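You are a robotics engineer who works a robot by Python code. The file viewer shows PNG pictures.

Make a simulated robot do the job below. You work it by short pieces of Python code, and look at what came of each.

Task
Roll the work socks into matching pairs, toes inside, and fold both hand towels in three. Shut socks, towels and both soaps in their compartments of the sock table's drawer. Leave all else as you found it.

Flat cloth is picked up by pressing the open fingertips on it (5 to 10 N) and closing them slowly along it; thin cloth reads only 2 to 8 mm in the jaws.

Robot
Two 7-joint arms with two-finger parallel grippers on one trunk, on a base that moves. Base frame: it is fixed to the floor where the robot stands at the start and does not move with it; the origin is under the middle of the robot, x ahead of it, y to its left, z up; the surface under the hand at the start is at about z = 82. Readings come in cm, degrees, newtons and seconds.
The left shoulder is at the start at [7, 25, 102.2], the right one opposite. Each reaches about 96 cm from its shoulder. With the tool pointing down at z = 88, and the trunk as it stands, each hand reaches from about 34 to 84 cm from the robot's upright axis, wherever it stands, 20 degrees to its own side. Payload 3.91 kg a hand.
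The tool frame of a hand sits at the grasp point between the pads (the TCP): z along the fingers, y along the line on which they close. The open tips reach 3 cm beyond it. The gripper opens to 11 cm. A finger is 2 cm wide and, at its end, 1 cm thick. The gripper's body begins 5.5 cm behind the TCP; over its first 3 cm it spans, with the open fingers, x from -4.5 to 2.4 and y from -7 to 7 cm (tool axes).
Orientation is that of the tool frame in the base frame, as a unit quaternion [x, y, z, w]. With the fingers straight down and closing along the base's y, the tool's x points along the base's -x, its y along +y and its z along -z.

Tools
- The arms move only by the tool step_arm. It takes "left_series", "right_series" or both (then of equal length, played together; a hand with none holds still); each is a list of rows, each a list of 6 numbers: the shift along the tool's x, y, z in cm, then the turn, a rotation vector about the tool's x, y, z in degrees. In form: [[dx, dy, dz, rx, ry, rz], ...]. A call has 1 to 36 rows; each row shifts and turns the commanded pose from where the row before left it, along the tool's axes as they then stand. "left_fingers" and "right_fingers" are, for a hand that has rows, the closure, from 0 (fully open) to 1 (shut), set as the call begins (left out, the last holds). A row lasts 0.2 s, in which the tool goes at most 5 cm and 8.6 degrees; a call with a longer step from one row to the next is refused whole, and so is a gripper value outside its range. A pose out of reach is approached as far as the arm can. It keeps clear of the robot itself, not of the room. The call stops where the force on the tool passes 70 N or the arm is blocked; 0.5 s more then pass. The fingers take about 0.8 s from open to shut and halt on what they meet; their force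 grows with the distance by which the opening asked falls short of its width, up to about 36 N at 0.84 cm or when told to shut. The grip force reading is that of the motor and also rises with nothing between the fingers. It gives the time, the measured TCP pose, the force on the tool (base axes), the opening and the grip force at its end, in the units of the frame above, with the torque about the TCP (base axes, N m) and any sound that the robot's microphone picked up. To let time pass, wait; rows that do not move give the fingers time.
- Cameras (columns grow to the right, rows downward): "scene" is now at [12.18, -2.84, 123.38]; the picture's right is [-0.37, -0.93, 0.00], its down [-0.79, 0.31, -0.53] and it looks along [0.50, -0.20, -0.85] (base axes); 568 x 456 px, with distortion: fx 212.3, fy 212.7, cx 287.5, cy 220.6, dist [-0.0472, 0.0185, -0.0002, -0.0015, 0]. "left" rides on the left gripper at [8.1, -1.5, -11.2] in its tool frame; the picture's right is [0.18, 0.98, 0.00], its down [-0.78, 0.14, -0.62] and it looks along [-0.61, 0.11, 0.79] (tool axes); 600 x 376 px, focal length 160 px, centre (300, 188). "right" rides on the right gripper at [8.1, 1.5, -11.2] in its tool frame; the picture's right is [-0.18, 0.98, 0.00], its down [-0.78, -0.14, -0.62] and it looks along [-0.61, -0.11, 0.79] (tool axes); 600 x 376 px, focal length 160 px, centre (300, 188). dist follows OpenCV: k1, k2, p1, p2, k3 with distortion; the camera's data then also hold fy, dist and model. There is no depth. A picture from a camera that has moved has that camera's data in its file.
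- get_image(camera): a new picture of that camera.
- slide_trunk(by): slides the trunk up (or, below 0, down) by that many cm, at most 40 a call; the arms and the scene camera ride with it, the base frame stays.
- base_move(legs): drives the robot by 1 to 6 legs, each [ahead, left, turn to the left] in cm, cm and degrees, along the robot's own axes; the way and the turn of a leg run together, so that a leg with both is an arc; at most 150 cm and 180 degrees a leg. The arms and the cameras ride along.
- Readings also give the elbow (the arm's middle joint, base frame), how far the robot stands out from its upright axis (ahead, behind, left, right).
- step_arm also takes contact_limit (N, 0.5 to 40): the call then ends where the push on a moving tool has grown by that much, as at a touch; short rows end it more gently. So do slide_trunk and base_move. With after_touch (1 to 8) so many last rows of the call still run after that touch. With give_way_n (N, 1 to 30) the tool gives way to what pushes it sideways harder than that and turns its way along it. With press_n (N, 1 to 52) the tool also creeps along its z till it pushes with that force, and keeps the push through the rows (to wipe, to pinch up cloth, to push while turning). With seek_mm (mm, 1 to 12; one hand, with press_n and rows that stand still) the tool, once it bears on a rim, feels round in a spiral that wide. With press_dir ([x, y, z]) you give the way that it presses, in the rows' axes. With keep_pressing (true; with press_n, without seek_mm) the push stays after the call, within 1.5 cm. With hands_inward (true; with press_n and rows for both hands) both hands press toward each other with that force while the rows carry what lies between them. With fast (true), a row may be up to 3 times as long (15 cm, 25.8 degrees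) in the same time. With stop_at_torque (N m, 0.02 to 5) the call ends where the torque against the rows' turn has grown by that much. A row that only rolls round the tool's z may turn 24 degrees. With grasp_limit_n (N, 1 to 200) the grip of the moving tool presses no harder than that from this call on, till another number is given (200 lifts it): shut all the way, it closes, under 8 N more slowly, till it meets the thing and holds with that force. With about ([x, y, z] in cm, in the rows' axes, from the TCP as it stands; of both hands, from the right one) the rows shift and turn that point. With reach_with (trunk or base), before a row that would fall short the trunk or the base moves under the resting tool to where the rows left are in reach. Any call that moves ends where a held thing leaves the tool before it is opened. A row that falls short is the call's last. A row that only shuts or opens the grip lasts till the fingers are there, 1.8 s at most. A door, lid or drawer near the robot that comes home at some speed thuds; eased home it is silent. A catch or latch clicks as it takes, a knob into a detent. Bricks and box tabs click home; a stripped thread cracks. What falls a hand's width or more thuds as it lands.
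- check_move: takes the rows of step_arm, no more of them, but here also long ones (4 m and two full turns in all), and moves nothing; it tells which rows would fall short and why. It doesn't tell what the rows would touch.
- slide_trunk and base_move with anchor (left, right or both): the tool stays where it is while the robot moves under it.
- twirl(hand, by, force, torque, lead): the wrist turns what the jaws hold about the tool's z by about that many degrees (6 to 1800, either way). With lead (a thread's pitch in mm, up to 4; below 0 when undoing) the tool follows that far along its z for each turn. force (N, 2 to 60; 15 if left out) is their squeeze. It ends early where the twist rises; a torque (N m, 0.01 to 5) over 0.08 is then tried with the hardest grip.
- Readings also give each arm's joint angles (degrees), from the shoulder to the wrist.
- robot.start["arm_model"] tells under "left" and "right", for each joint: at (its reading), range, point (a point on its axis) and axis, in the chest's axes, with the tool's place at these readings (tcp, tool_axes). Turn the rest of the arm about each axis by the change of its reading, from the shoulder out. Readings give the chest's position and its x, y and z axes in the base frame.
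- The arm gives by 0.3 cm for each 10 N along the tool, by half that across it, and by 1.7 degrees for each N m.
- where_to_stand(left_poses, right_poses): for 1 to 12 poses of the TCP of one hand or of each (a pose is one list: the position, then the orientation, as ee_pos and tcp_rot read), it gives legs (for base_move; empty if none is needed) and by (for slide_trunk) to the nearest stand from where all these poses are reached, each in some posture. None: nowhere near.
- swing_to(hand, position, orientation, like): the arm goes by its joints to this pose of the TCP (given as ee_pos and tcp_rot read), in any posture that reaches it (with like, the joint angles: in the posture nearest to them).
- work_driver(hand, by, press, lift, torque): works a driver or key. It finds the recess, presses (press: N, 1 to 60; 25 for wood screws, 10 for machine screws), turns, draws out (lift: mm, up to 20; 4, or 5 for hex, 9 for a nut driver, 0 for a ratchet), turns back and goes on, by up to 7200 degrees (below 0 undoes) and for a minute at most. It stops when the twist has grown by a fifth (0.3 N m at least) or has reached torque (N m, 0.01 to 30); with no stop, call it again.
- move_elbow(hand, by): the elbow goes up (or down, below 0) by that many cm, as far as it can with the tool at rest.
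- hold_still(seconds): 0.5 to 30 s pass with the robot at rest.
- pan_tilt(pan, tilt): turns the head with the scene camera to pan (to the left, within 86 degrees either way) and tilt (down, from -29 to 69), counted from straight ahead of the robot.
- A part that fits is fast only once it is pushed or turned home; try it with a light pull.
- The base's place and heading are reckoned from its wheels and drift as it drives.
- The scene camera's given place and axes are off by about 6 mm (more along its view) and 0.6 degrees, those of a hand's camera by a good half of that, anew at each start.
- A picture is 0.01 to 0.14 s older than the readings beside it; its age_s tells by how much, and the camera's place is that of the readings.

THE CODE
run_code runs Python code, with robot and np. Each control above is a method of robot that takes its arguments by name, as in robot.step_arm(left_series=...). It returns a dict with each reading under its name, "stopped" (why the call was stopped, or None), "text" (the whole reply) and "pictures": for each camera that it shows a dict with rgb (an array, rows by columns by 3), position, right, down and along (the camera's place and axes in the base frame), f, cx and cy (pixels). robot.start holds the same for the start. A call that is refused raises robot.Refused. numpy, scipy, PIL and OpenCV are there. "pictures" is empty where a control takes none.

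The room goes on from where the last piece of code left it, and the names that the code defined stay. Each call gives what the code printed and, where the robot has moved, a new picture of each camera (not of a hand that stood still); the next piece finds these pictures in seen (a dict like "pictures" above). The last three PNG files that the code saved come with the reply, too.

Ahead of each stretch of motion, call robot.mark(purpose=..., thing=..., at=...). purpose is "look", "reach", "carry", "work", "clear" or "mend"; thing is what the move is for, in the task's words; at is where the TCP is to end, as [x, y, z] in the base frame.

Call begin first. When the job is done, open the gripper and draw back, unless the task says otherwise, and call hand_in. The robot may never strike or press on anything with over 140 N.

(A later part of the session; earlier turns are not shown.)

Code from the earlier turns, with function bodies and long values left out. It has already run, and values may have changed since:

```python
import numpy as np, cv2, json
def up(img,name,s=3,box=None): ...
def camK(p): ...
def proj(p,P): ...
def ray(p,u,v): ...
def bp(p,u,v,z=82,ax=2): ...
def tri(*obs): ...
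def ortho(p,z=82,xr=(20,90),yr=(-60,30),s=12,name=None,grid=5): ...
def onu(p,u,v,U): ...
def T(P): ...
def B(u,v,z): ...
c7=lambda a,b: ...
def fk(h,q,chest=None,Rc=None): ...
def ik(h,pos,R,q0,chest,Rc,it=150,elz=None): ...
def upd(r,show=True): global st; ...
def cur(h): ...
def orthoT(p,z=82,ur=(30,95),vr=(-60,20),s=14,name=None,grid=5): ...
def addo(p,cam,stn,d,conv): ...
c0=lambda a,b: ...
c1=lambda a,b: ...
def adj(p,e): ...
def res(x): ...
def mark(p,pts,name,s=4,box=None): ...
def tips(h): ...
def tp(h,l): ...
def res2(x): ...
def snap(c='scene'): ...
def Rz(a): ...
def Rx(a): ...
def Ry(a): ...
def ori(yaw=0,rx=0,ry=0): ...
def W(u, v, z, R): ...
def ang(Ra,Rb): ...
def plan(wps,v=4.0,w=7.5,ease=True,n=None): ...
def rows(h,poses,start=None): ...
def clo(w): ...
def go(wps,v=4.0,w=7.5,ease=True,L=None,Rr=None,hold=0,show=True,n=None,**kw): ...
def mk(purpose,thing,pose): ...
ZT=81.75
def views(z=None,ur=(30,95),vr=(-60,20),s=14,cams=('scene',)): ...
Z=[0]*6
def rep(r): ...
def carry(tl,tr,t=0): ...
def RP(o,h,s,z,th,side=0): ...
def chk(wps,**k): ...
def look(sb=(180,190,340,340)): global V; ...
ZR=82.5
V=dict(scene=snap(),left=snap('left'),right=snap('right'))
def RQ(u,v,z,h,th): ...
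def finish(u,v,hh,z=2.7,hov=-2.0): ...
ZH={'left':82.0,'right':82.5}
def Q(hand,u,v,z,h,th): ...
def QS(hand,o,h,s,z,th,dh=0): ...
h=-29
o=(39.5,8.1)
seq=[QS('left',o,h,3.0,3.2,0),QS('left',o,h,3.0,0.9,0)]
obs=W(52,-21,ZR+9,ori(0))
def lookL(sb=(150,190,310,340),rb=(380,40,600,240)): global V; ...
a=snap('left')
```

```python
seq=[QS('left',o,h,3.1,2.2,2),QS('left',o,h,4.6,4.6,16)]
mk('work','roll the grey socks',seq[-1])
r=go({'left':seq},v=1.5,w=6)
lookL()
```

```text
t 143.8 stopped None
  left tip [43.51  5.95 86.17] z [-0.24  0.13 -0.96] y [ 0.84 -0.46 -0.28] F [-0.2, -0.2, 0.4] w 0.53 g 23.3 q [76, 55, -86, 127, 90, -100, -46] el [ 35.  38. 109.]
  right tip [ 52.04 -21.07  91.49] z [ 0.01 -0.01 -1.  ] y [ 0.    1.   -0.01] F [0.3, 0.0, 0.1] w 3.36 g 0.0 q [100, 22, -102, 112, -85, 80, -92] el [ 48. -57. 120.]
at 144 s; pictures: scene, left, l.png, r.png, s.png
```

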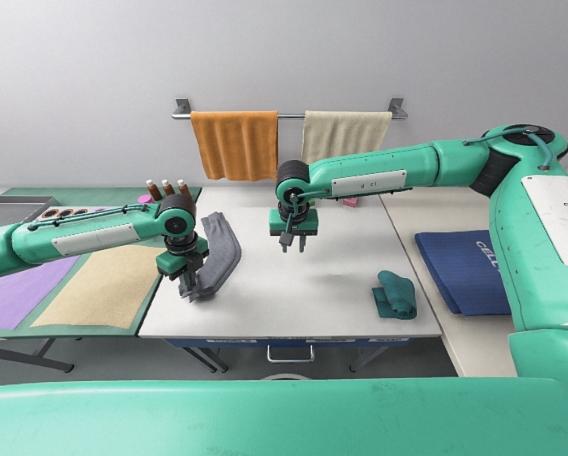

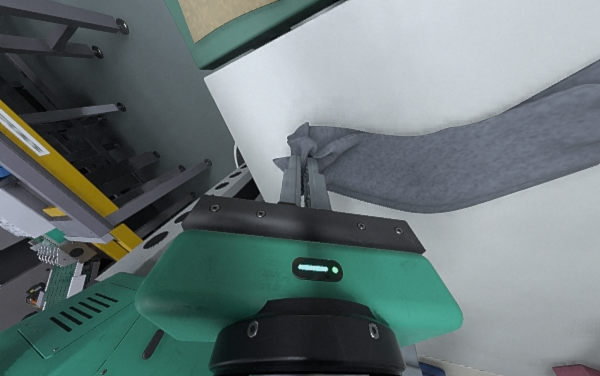

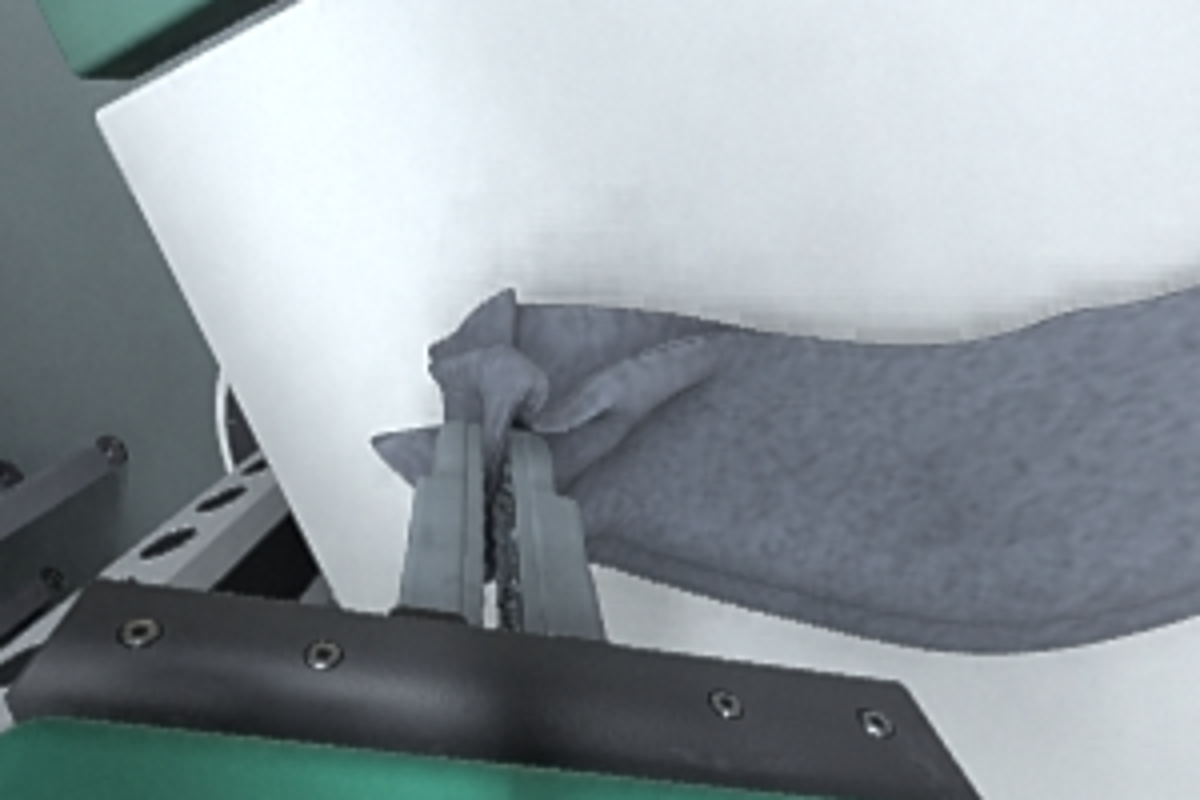

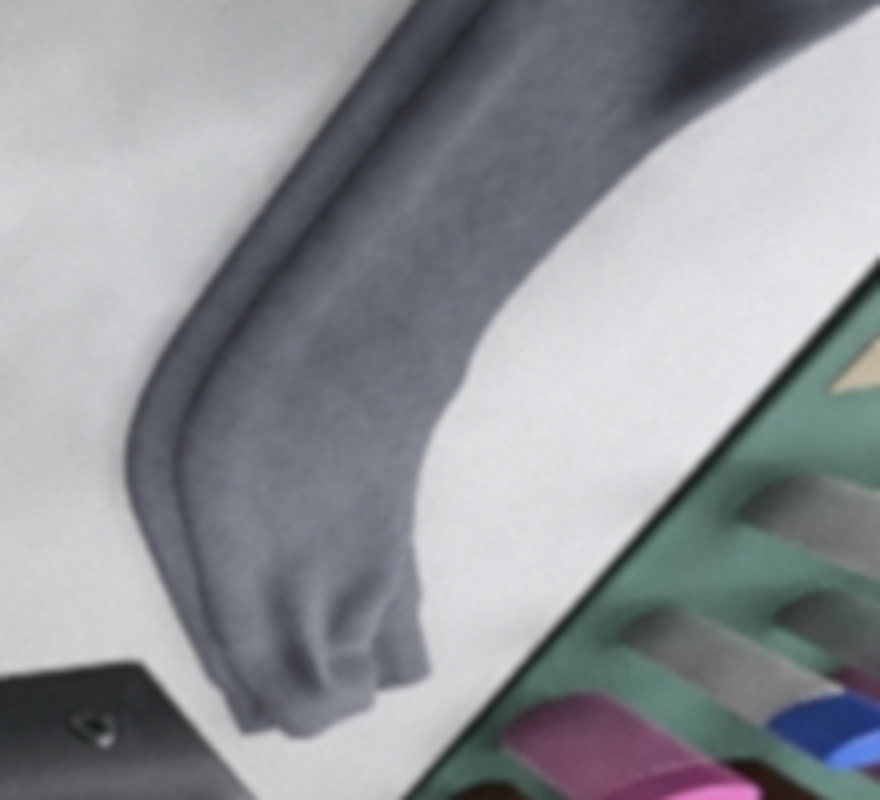

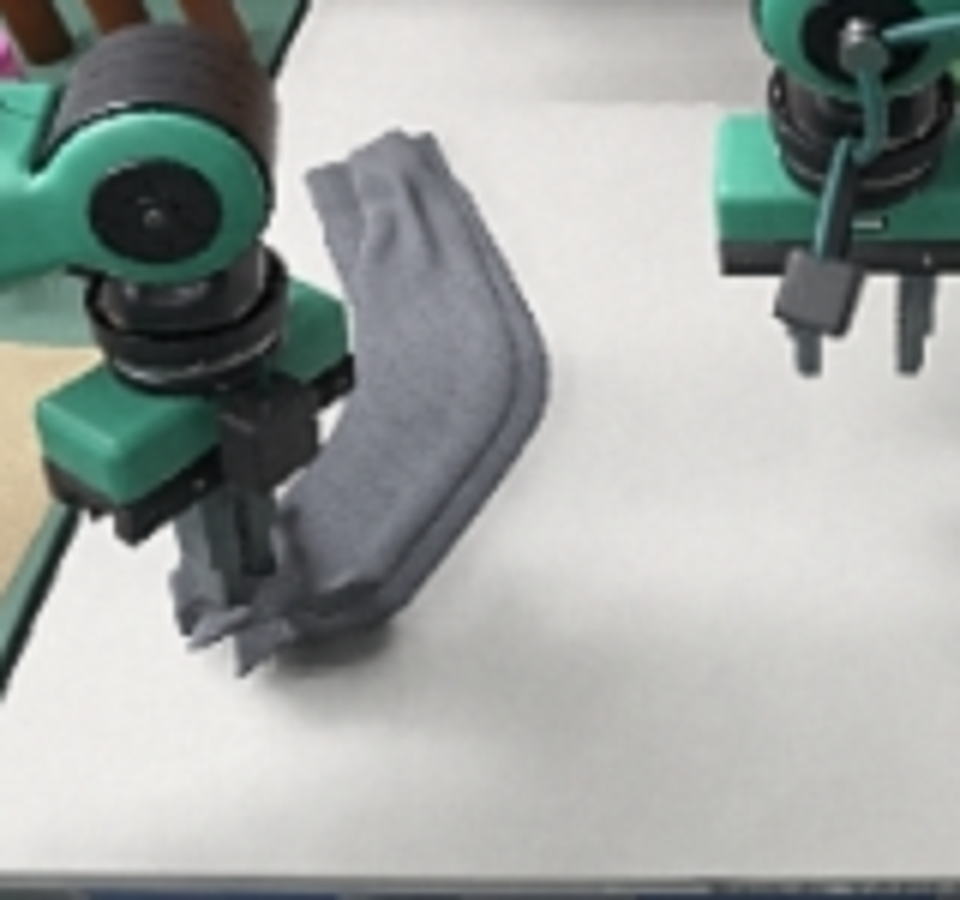

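```python
seq=[QS('left',o,h,5.4,3.5,28),QS('left',o,h,7.4,2.7,40),QS('left',o,h,9.0,2.1,44)]
r=go({'left':seq},v=1.4,w=6)
lookL()
```

```text
t 145.8 stopped None
  left tip [47.38  3.72 84.09] z [-0.61  0.34 -0.72] y [ 0.63 -0.35 -0.69] F [-0.2, -0.2, 1.5] w 0.49 g 23.2 q [88, 35, -109, 101, 111, -106, -53] el [ 45.  28. 113.]
  right tip [ 52.04 -21.09  91.48] z [ 0.01 -0.01 -1.  ] y [ 0.    1.   -0.01] F [0.0, 0.1, 0.1] w 3.36 g 0.0 q [100, 22, -102, 112, -85, 80, -92] el [ 48. -57. 120.]
at 146 s; pictures: scene, left, l.png, r.png, s.png
```

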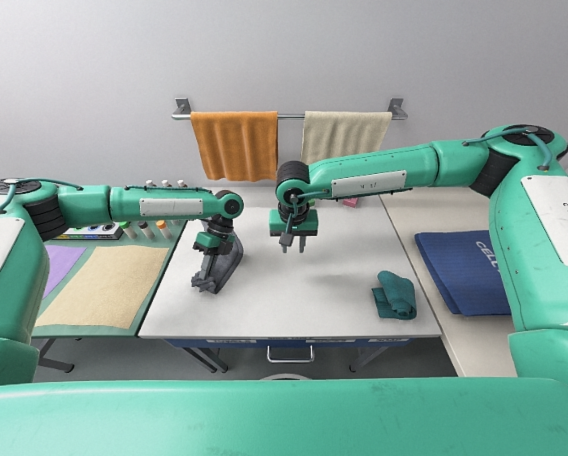

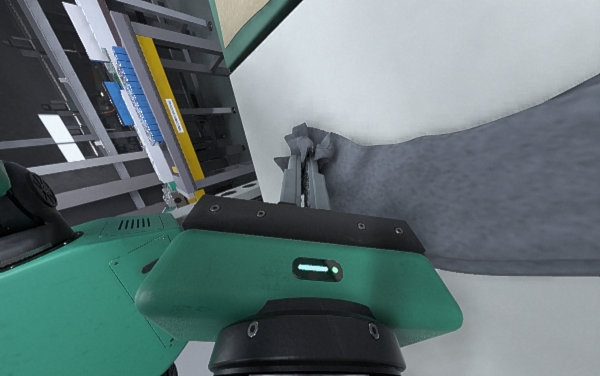

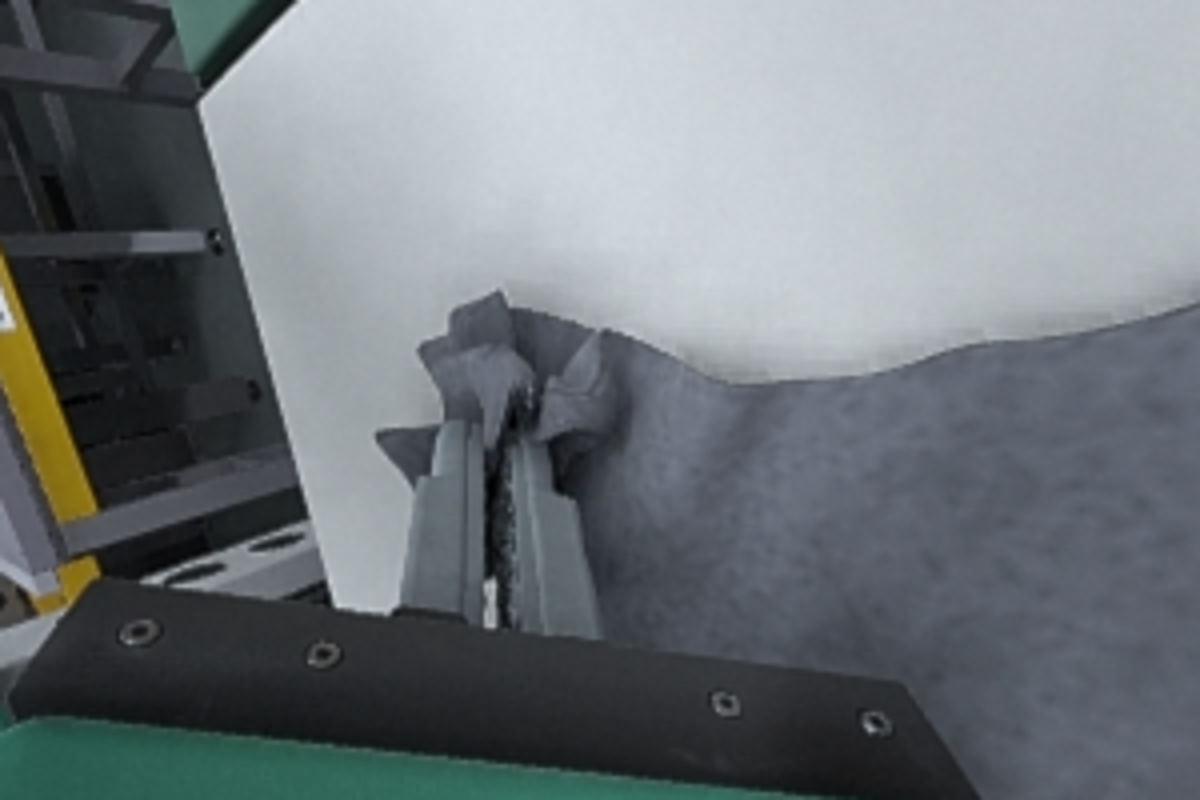

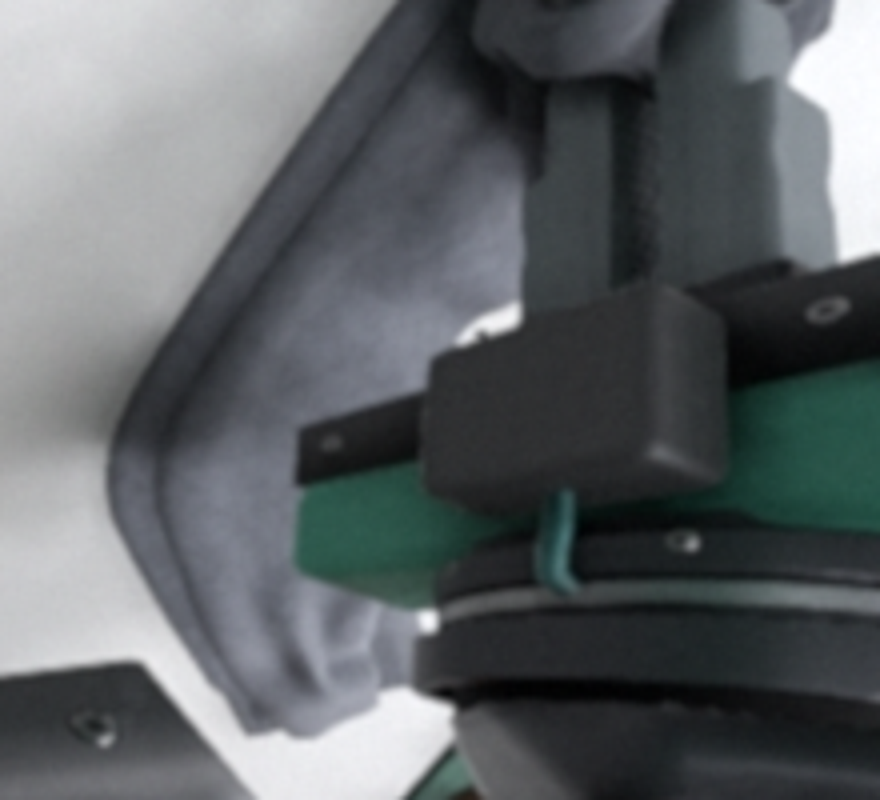

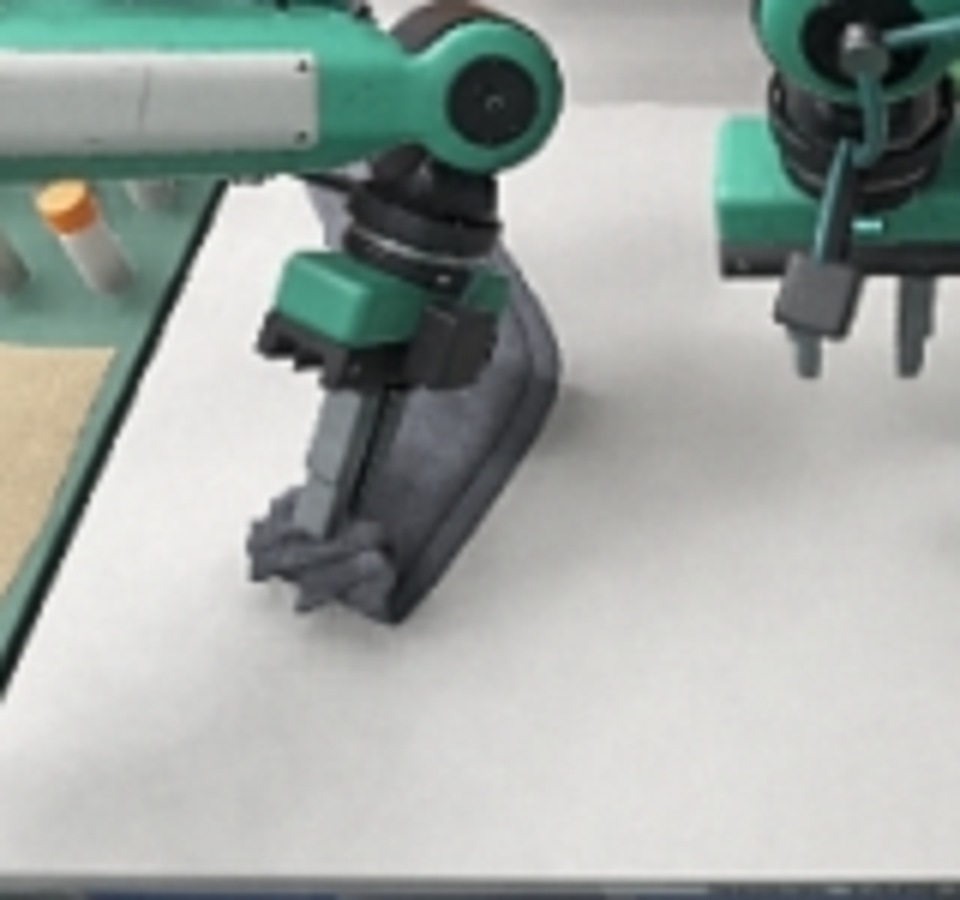

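```python
r=go({'left':[QS('left',o,h,10,2.8,44),QS('left',o,h,11.8,2.3,44)]},v=1.2,show=False)
r=go({'left':[QS('left',o,h,12.0,2.7,44),QS('left',o,h,13.0,3.8,40)]},v=1.4,L=1.6,ease=False,show=False)
seq=[QS('left',o,h,13.5,6,30),QS('left',o,h,11,7.5,10),QS('left',o,h,8,6,-8)]
mk('reach','grey roll',seq[-1])
r=go({'left':seq},v=2.5,L=4.8)
lookL(); orthoT(V['left'],ZT+1.5,(36,62),(-8,14),30,'r.png');
```

```text
t 150.5 stopped None
  left tip [46.43  4.31 87.97] z [ 0.12 -0.08 -0.99] y [ 0.87 -0.48  0.14] F [-0.3, -0.1, 0.0] w 4.81 g 0.0 q [98, 62, -108, 136, 79, -74, -44] el [ 32.  40. 117.]
  right tip [ 52.09 -21.04  91.46] z [ 0.01 -0.01 -1.  ] y [ 0.    1.   -0.01] F [0.3, 0.2, 0.0] w 3.36 g 0.1 q [100, 22, -102, 112, -85, 80, -92] el [ 48. -57. 120.]
at 151 s; pictures: scene, left, l.png, s.png, r.png
```

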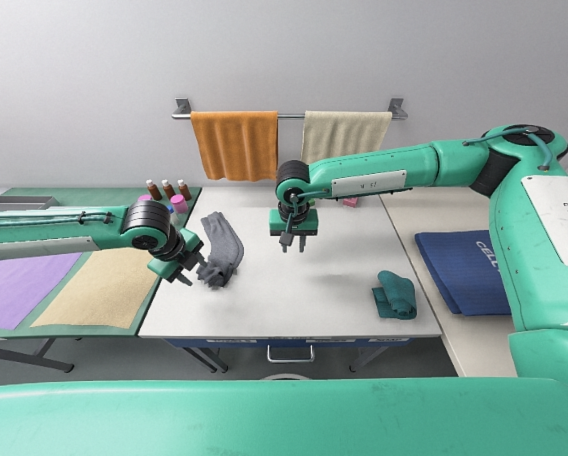

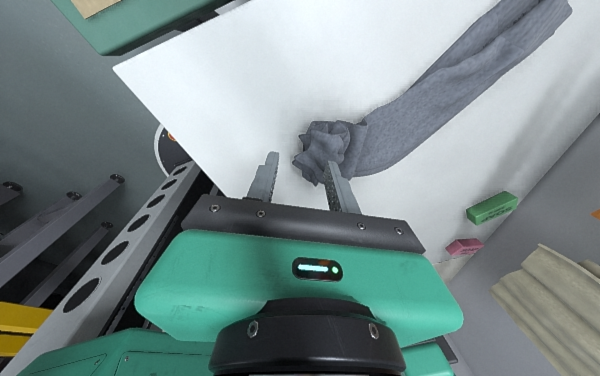

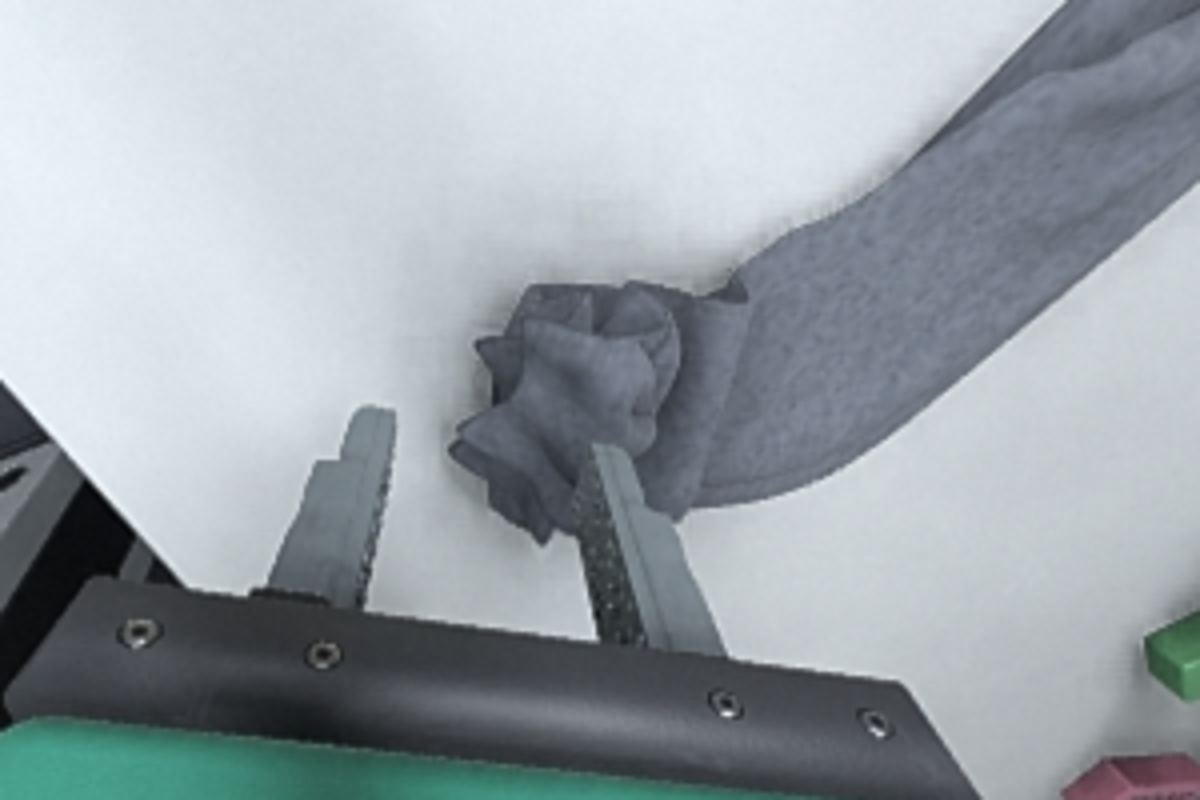

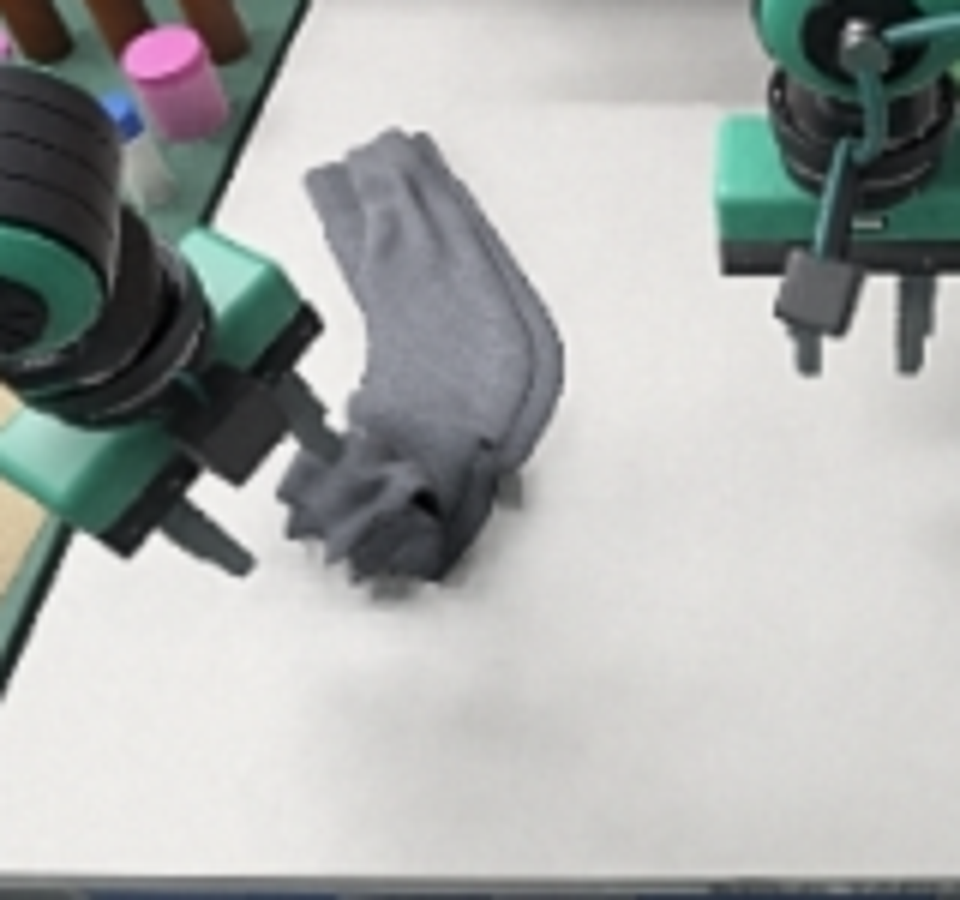

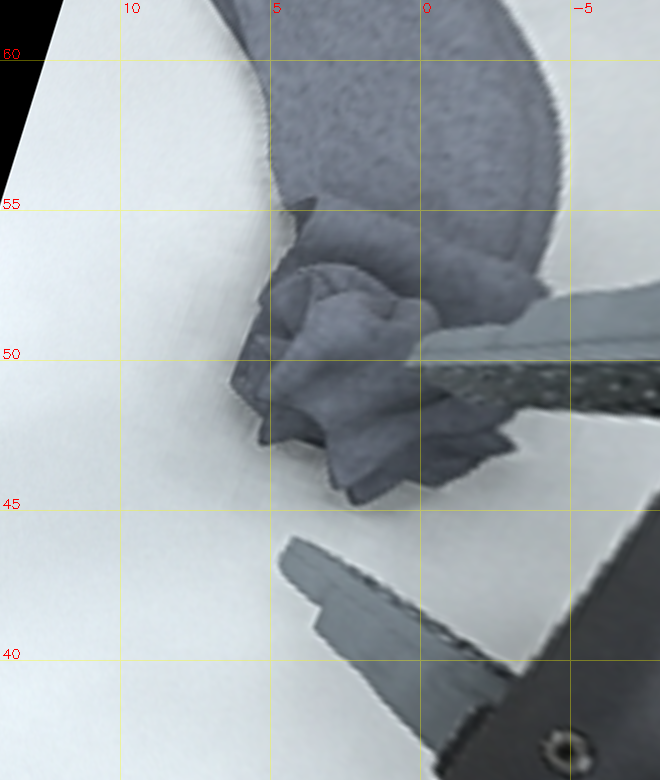

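```python
up(V['right']['rgb'],'r.png',7,(420,0,600,130)); up(V['left']['rgb'],'l.png',10,(280,105,390,200)); up(V['scene']['rgb'],'s.png',14,(185,240,255,300))
```

```text
at 151 s; pictures: r.png, l.png, s.png
```

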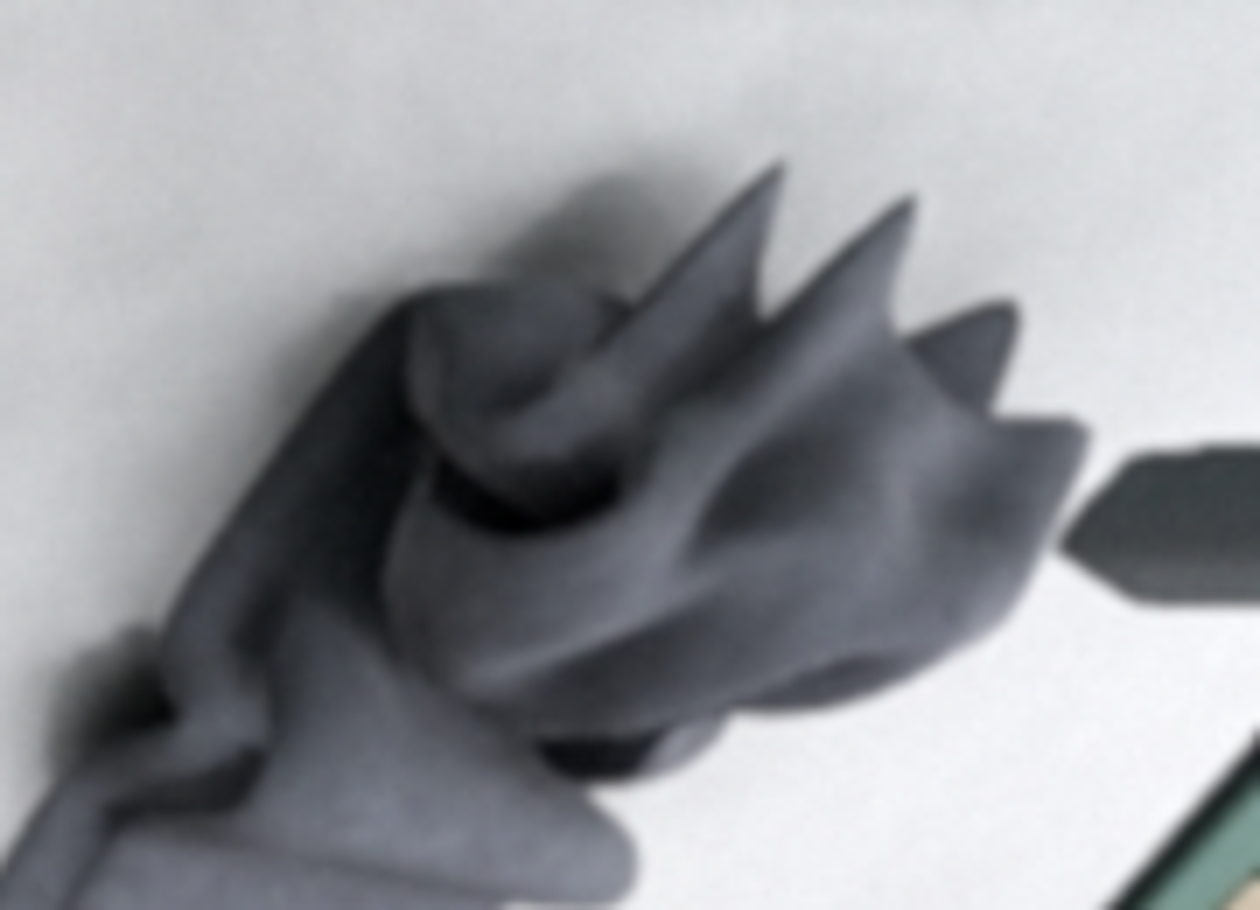

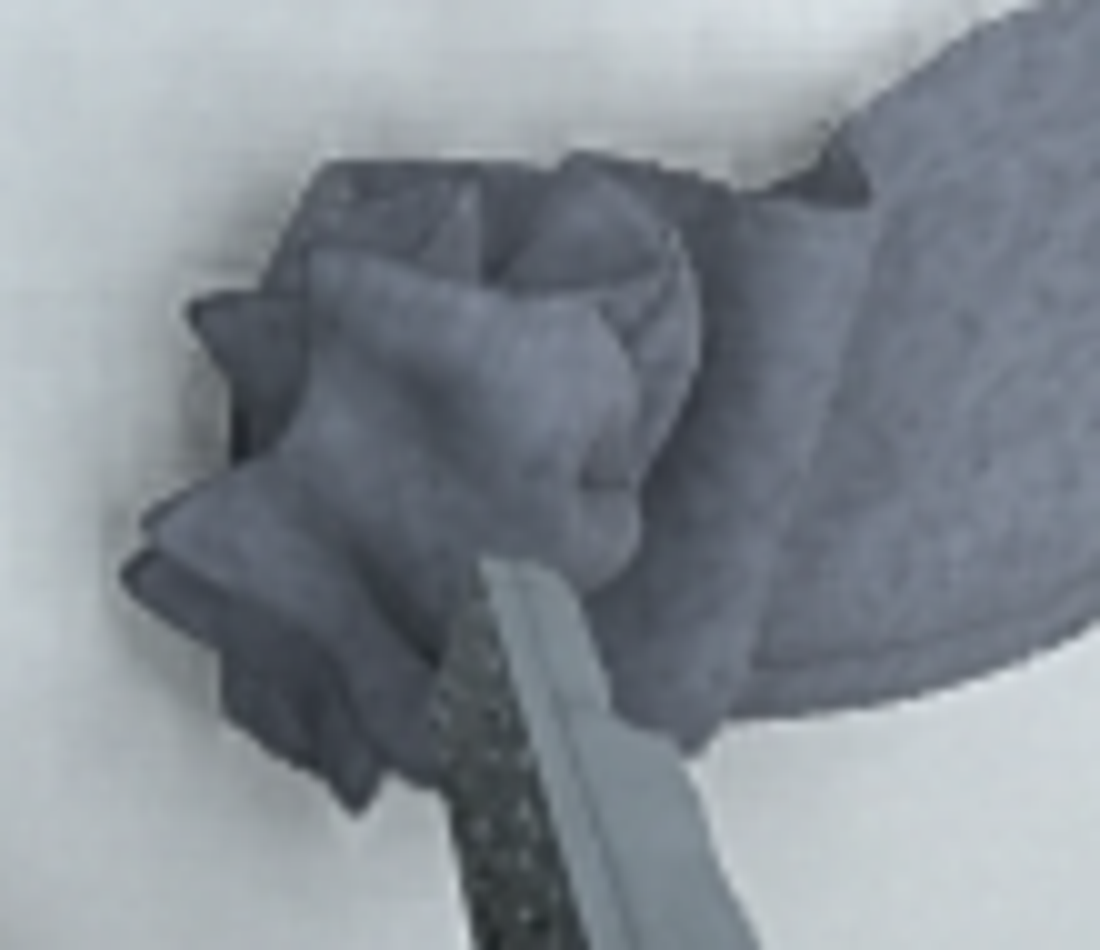

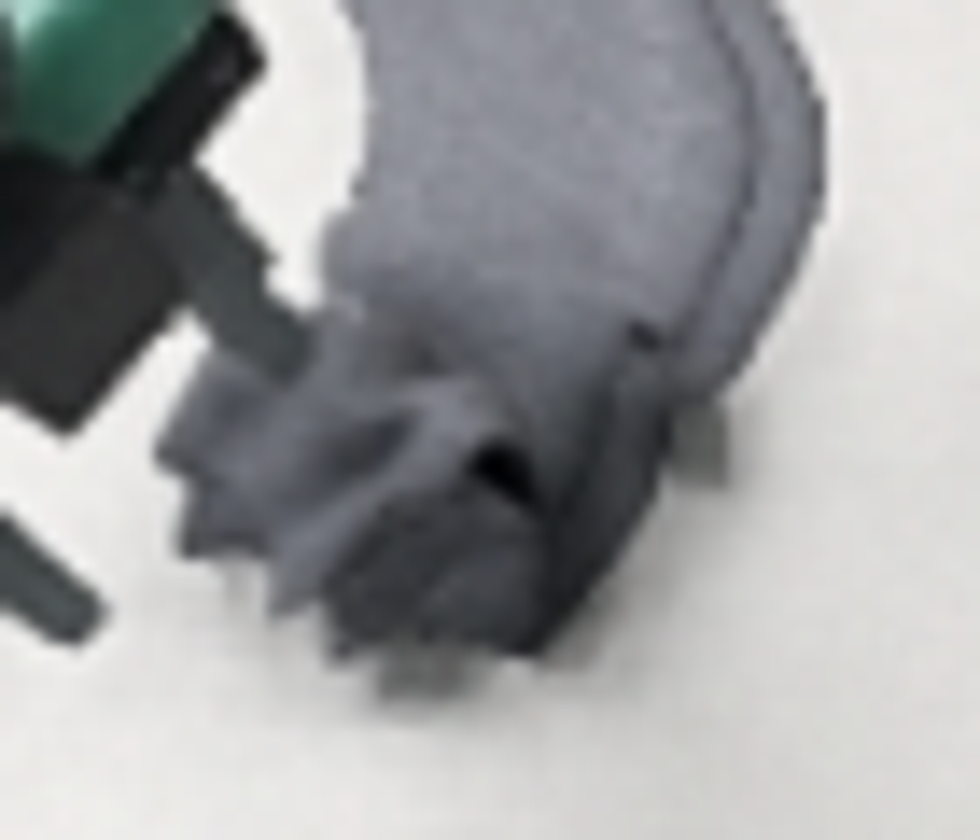

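```python
cr=lambda a,b:(V['right'],420+a/7-.43,b/7-.43); cl=lambda a,b:(V['left'],280+a/10-.45,105+b/10-.45); cs=lambda a,b:(V['scene'],185+a/14-.46,240+b/14-.46)
hd=np.array([np.cos(np.radians(h)),np.sin(np.radians(h))]); lf=np.array([-hd[1],hd[0]])
def loc(X): t=T(X); d=t[:2]-np.array(o); return np.round([d@hd,d@lf,t[2]-81.8],1)
for n,ob in dict(Lr=[cr(782,160),cl(122,575),cs(335,660)],Tr=[cr(914,195),cl(142,525),cs(272,612)],Ll=[cr(1015,300),cl(188,305),cs(180,552)],Tl=[cr(1088,425),cl(312,252),cs(158,455)],Tnotch=[cr(945,375),cl(290,430)],front=[cr(470,690),cl(630,560)],rearfoldR=[cr(410,295),cs(535,650)],humpL=[cr(635,860),cl(870,205),cs(330,250)]).items():
    X,e=tri(*ob); print(n,T(X).round(1),loc(X),e)
for n,q in dict(rearL=cl(320,162),rearM=cl(232,420),rearR=cl(222,700)).items():
    for z in (82.3,83): print(n,z,loc(bp(*q,z)))
```

```text
Lr [45.2  2.2 83.3] [ 7.9 -2.4  1.5] [0.12, 0.07, 0.16]
Tr [45.8  3.3 84.2] [ 7.9 -1.2  2.4] [0.09, 0.05, 0.1]
Ll [47.2  5.6 84. ] [8.  1.6 2.2] [0.12, 0.06, 0.14]
Tl [48.7  6.1 85.2] [9.  2.7 3.4] [0.13, 0.11, 0.16]
Tnotch [47.9  4.3 85. ] [9.2 0.7 3.2] [0.0, 0.0]
front [51.3  0.5 84.4] [14.  -0.9  2.6] [0.23, 0.23]
rearfoldR [45.7 -1.7 82.9] [10.2 -5.5  1.1] [0.13, 0.13]
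humpL [54.4  4.2 84.6] [15.   3.8  2.8] [0.18, 0.37, 0.39]
rearL 82.3 [9.6 2.9 0.5]
rearL 83 [9.4 3.1 1.2]
rearM 82.3 [ 9.1 -0.5  0.5]
rearM 83 [ 9.  -0.1  1.2]
rearR 82.3 [ 9.8 -4.9  0.5]
rearR 83 [ 9.6 -4.4  1.2]
at 151 s; pictures: none, as the robot has not moved
```

```python
seq=[QS('left',o,h,8.6,4.4,-22),QS('left',o,h,9.8,2.1,-25)]
mk('mend','toes of the grey socks',seq[-1])
r=go({'left':seq},v=1.5,L=3.5)
a=snap('left'); b=snap('right')
r=go({'left':[QS('left',o,h,10.2,1.85,-25)]},L=2.0,n=1,hold=1,show=False)
r=upd(robot.step_arm(left_series=[Z]*2,left_fingers=1))
lookL(); up(V['right']['rgb'],'r.png',7,(420,0,600,130)); up(b['rgb'],'s.png',7,(420,0,600,130))
```

```text
t 152.4 stopped None
  left tip [48.14  3.4  84.13] z [ 0.37 -0.21 -0.91] y [ 0.79 -0.44  0.42] F [-0.2, 0.3, -0.3] w 3.5 g 0.0 q [91, 66, -112, 140, 53, -60, -36] el [ 29.  42. 114.]
  right tip [ 52.08 -21.03  91.48] z [ 0.01 -0.01 -1.  ] y [ 0.    1.   -0.01] F [0.2, 0.0, -0.1] w 3.36 g 0.0 q [100, 22, -101, 112, -85, 80, -92] el [ 48. -57. 120.]
t 154.7 stopped None
  left tip [48.37  3.06 83.85] z [ 0.37 -0.2  -0.91] y [ 0.8  -0.44  0.42] F [-0.2, 0.2, 0.0] w 0.46 g 35.4 q [91, 65, -112, 139, 53, -61, -35] el [ 30.  42. 114.]
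  right tip [ 52.06 -21.04  91.46] z [ 0.01 -0.01 -1.  ] y [ 0.    1.   -0.01] F [0.1, 0.3, 0.3] w 3.36 g 0.0 q [100, 22, -101, 112, -85, 80, -92] el [ 48. -57. 120.]
at 155 s; pictures: scene, left, l.png, r.png, s.png
```

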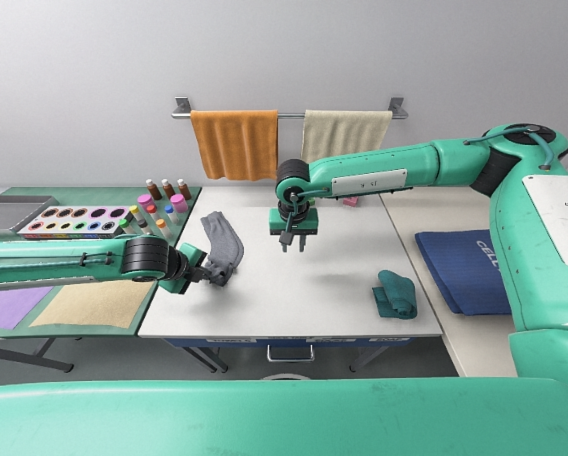

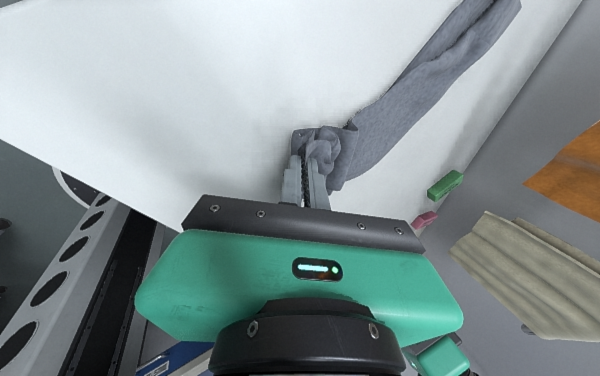

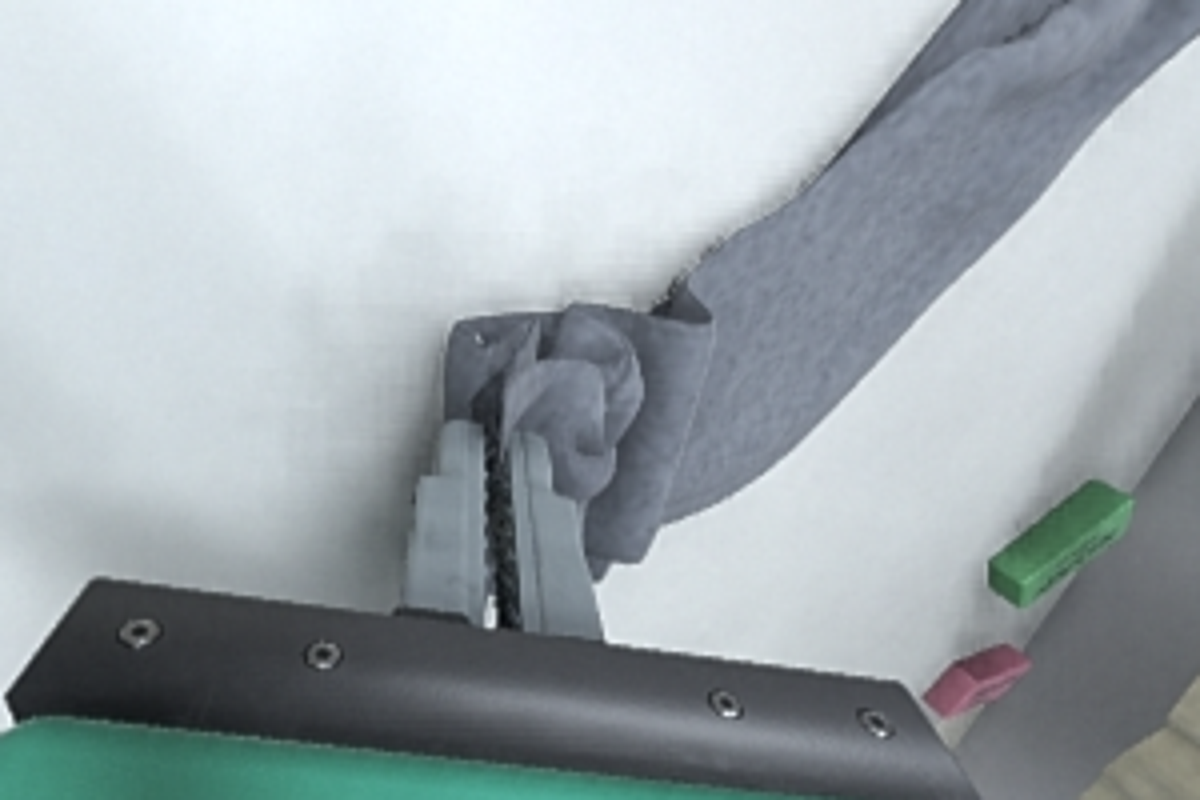

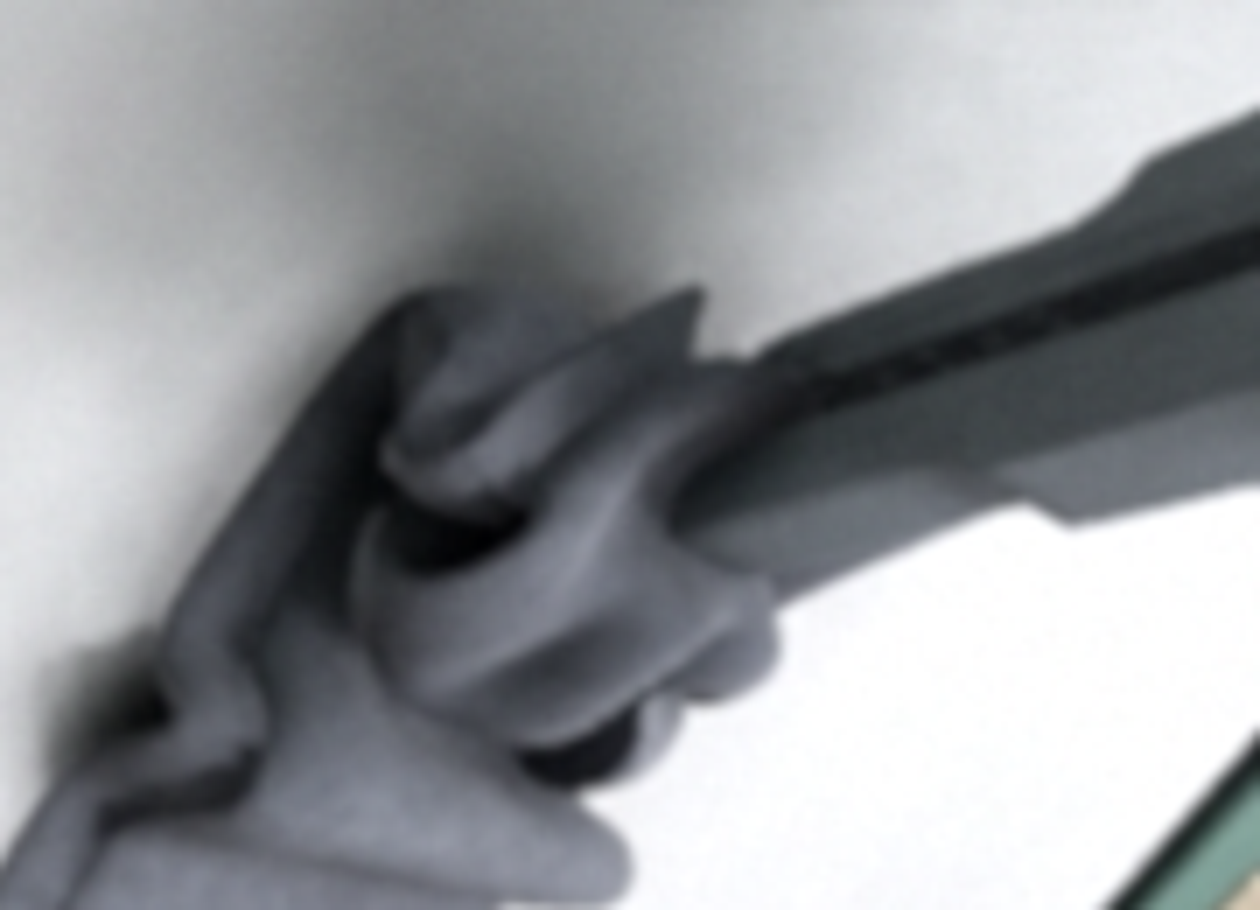

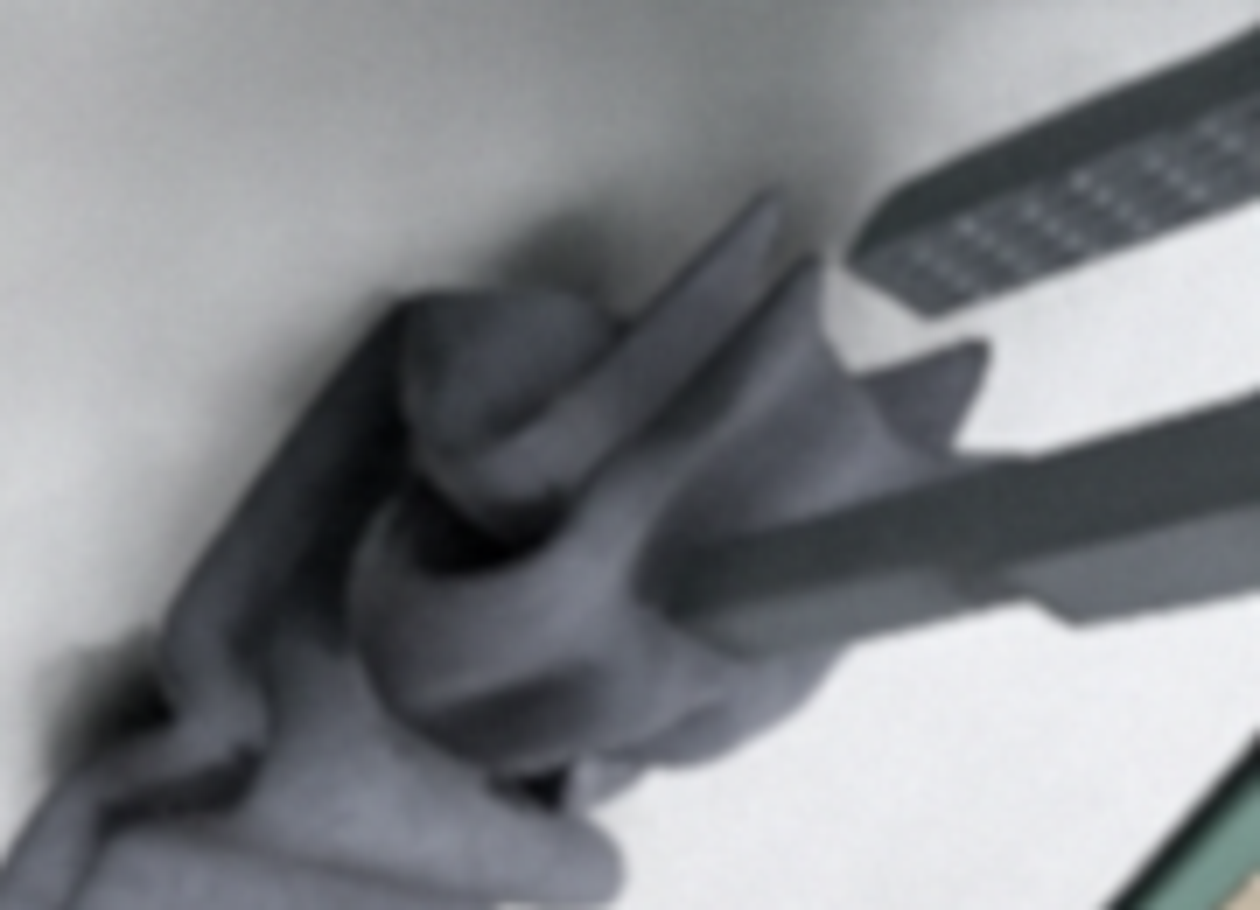

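```python
seq=[QS('left',o,h,8.8,3.6,-18),QS('left',o,h,3,4.2,-5),QS('left',o,h,-1.0,4.2,3)]
mk('mend','straighten the grey socks',seq[-1])
r=go({'left':seq},v=1.8)
lookL()
```

```text
t 156.8 stopped None
  left tip [38.74  8.64 86.13] z [-0.04  0.02 -1.  ] y [ 0.87 -0.49 -0.05] F [-0.3, -0.2, 0.3] w 0.44 g 36.0 q [99, 68, -113, 142, 82, -80, -45] el [ 28.  42. 116.]
  right tip [ 52.07 -21.05  91.46] z [ 0.01 -0.01 -1.  ] y [ 0.    1.   -0.01] F [0.2, -0.1, -0.1] w 3.36 g 0.0 q [100, 22, -101, 112, -85, 80, -92] el [ 48. -57. 120.]
at 157 s; pictures: scene, left, l.png, r.png, s.png
```

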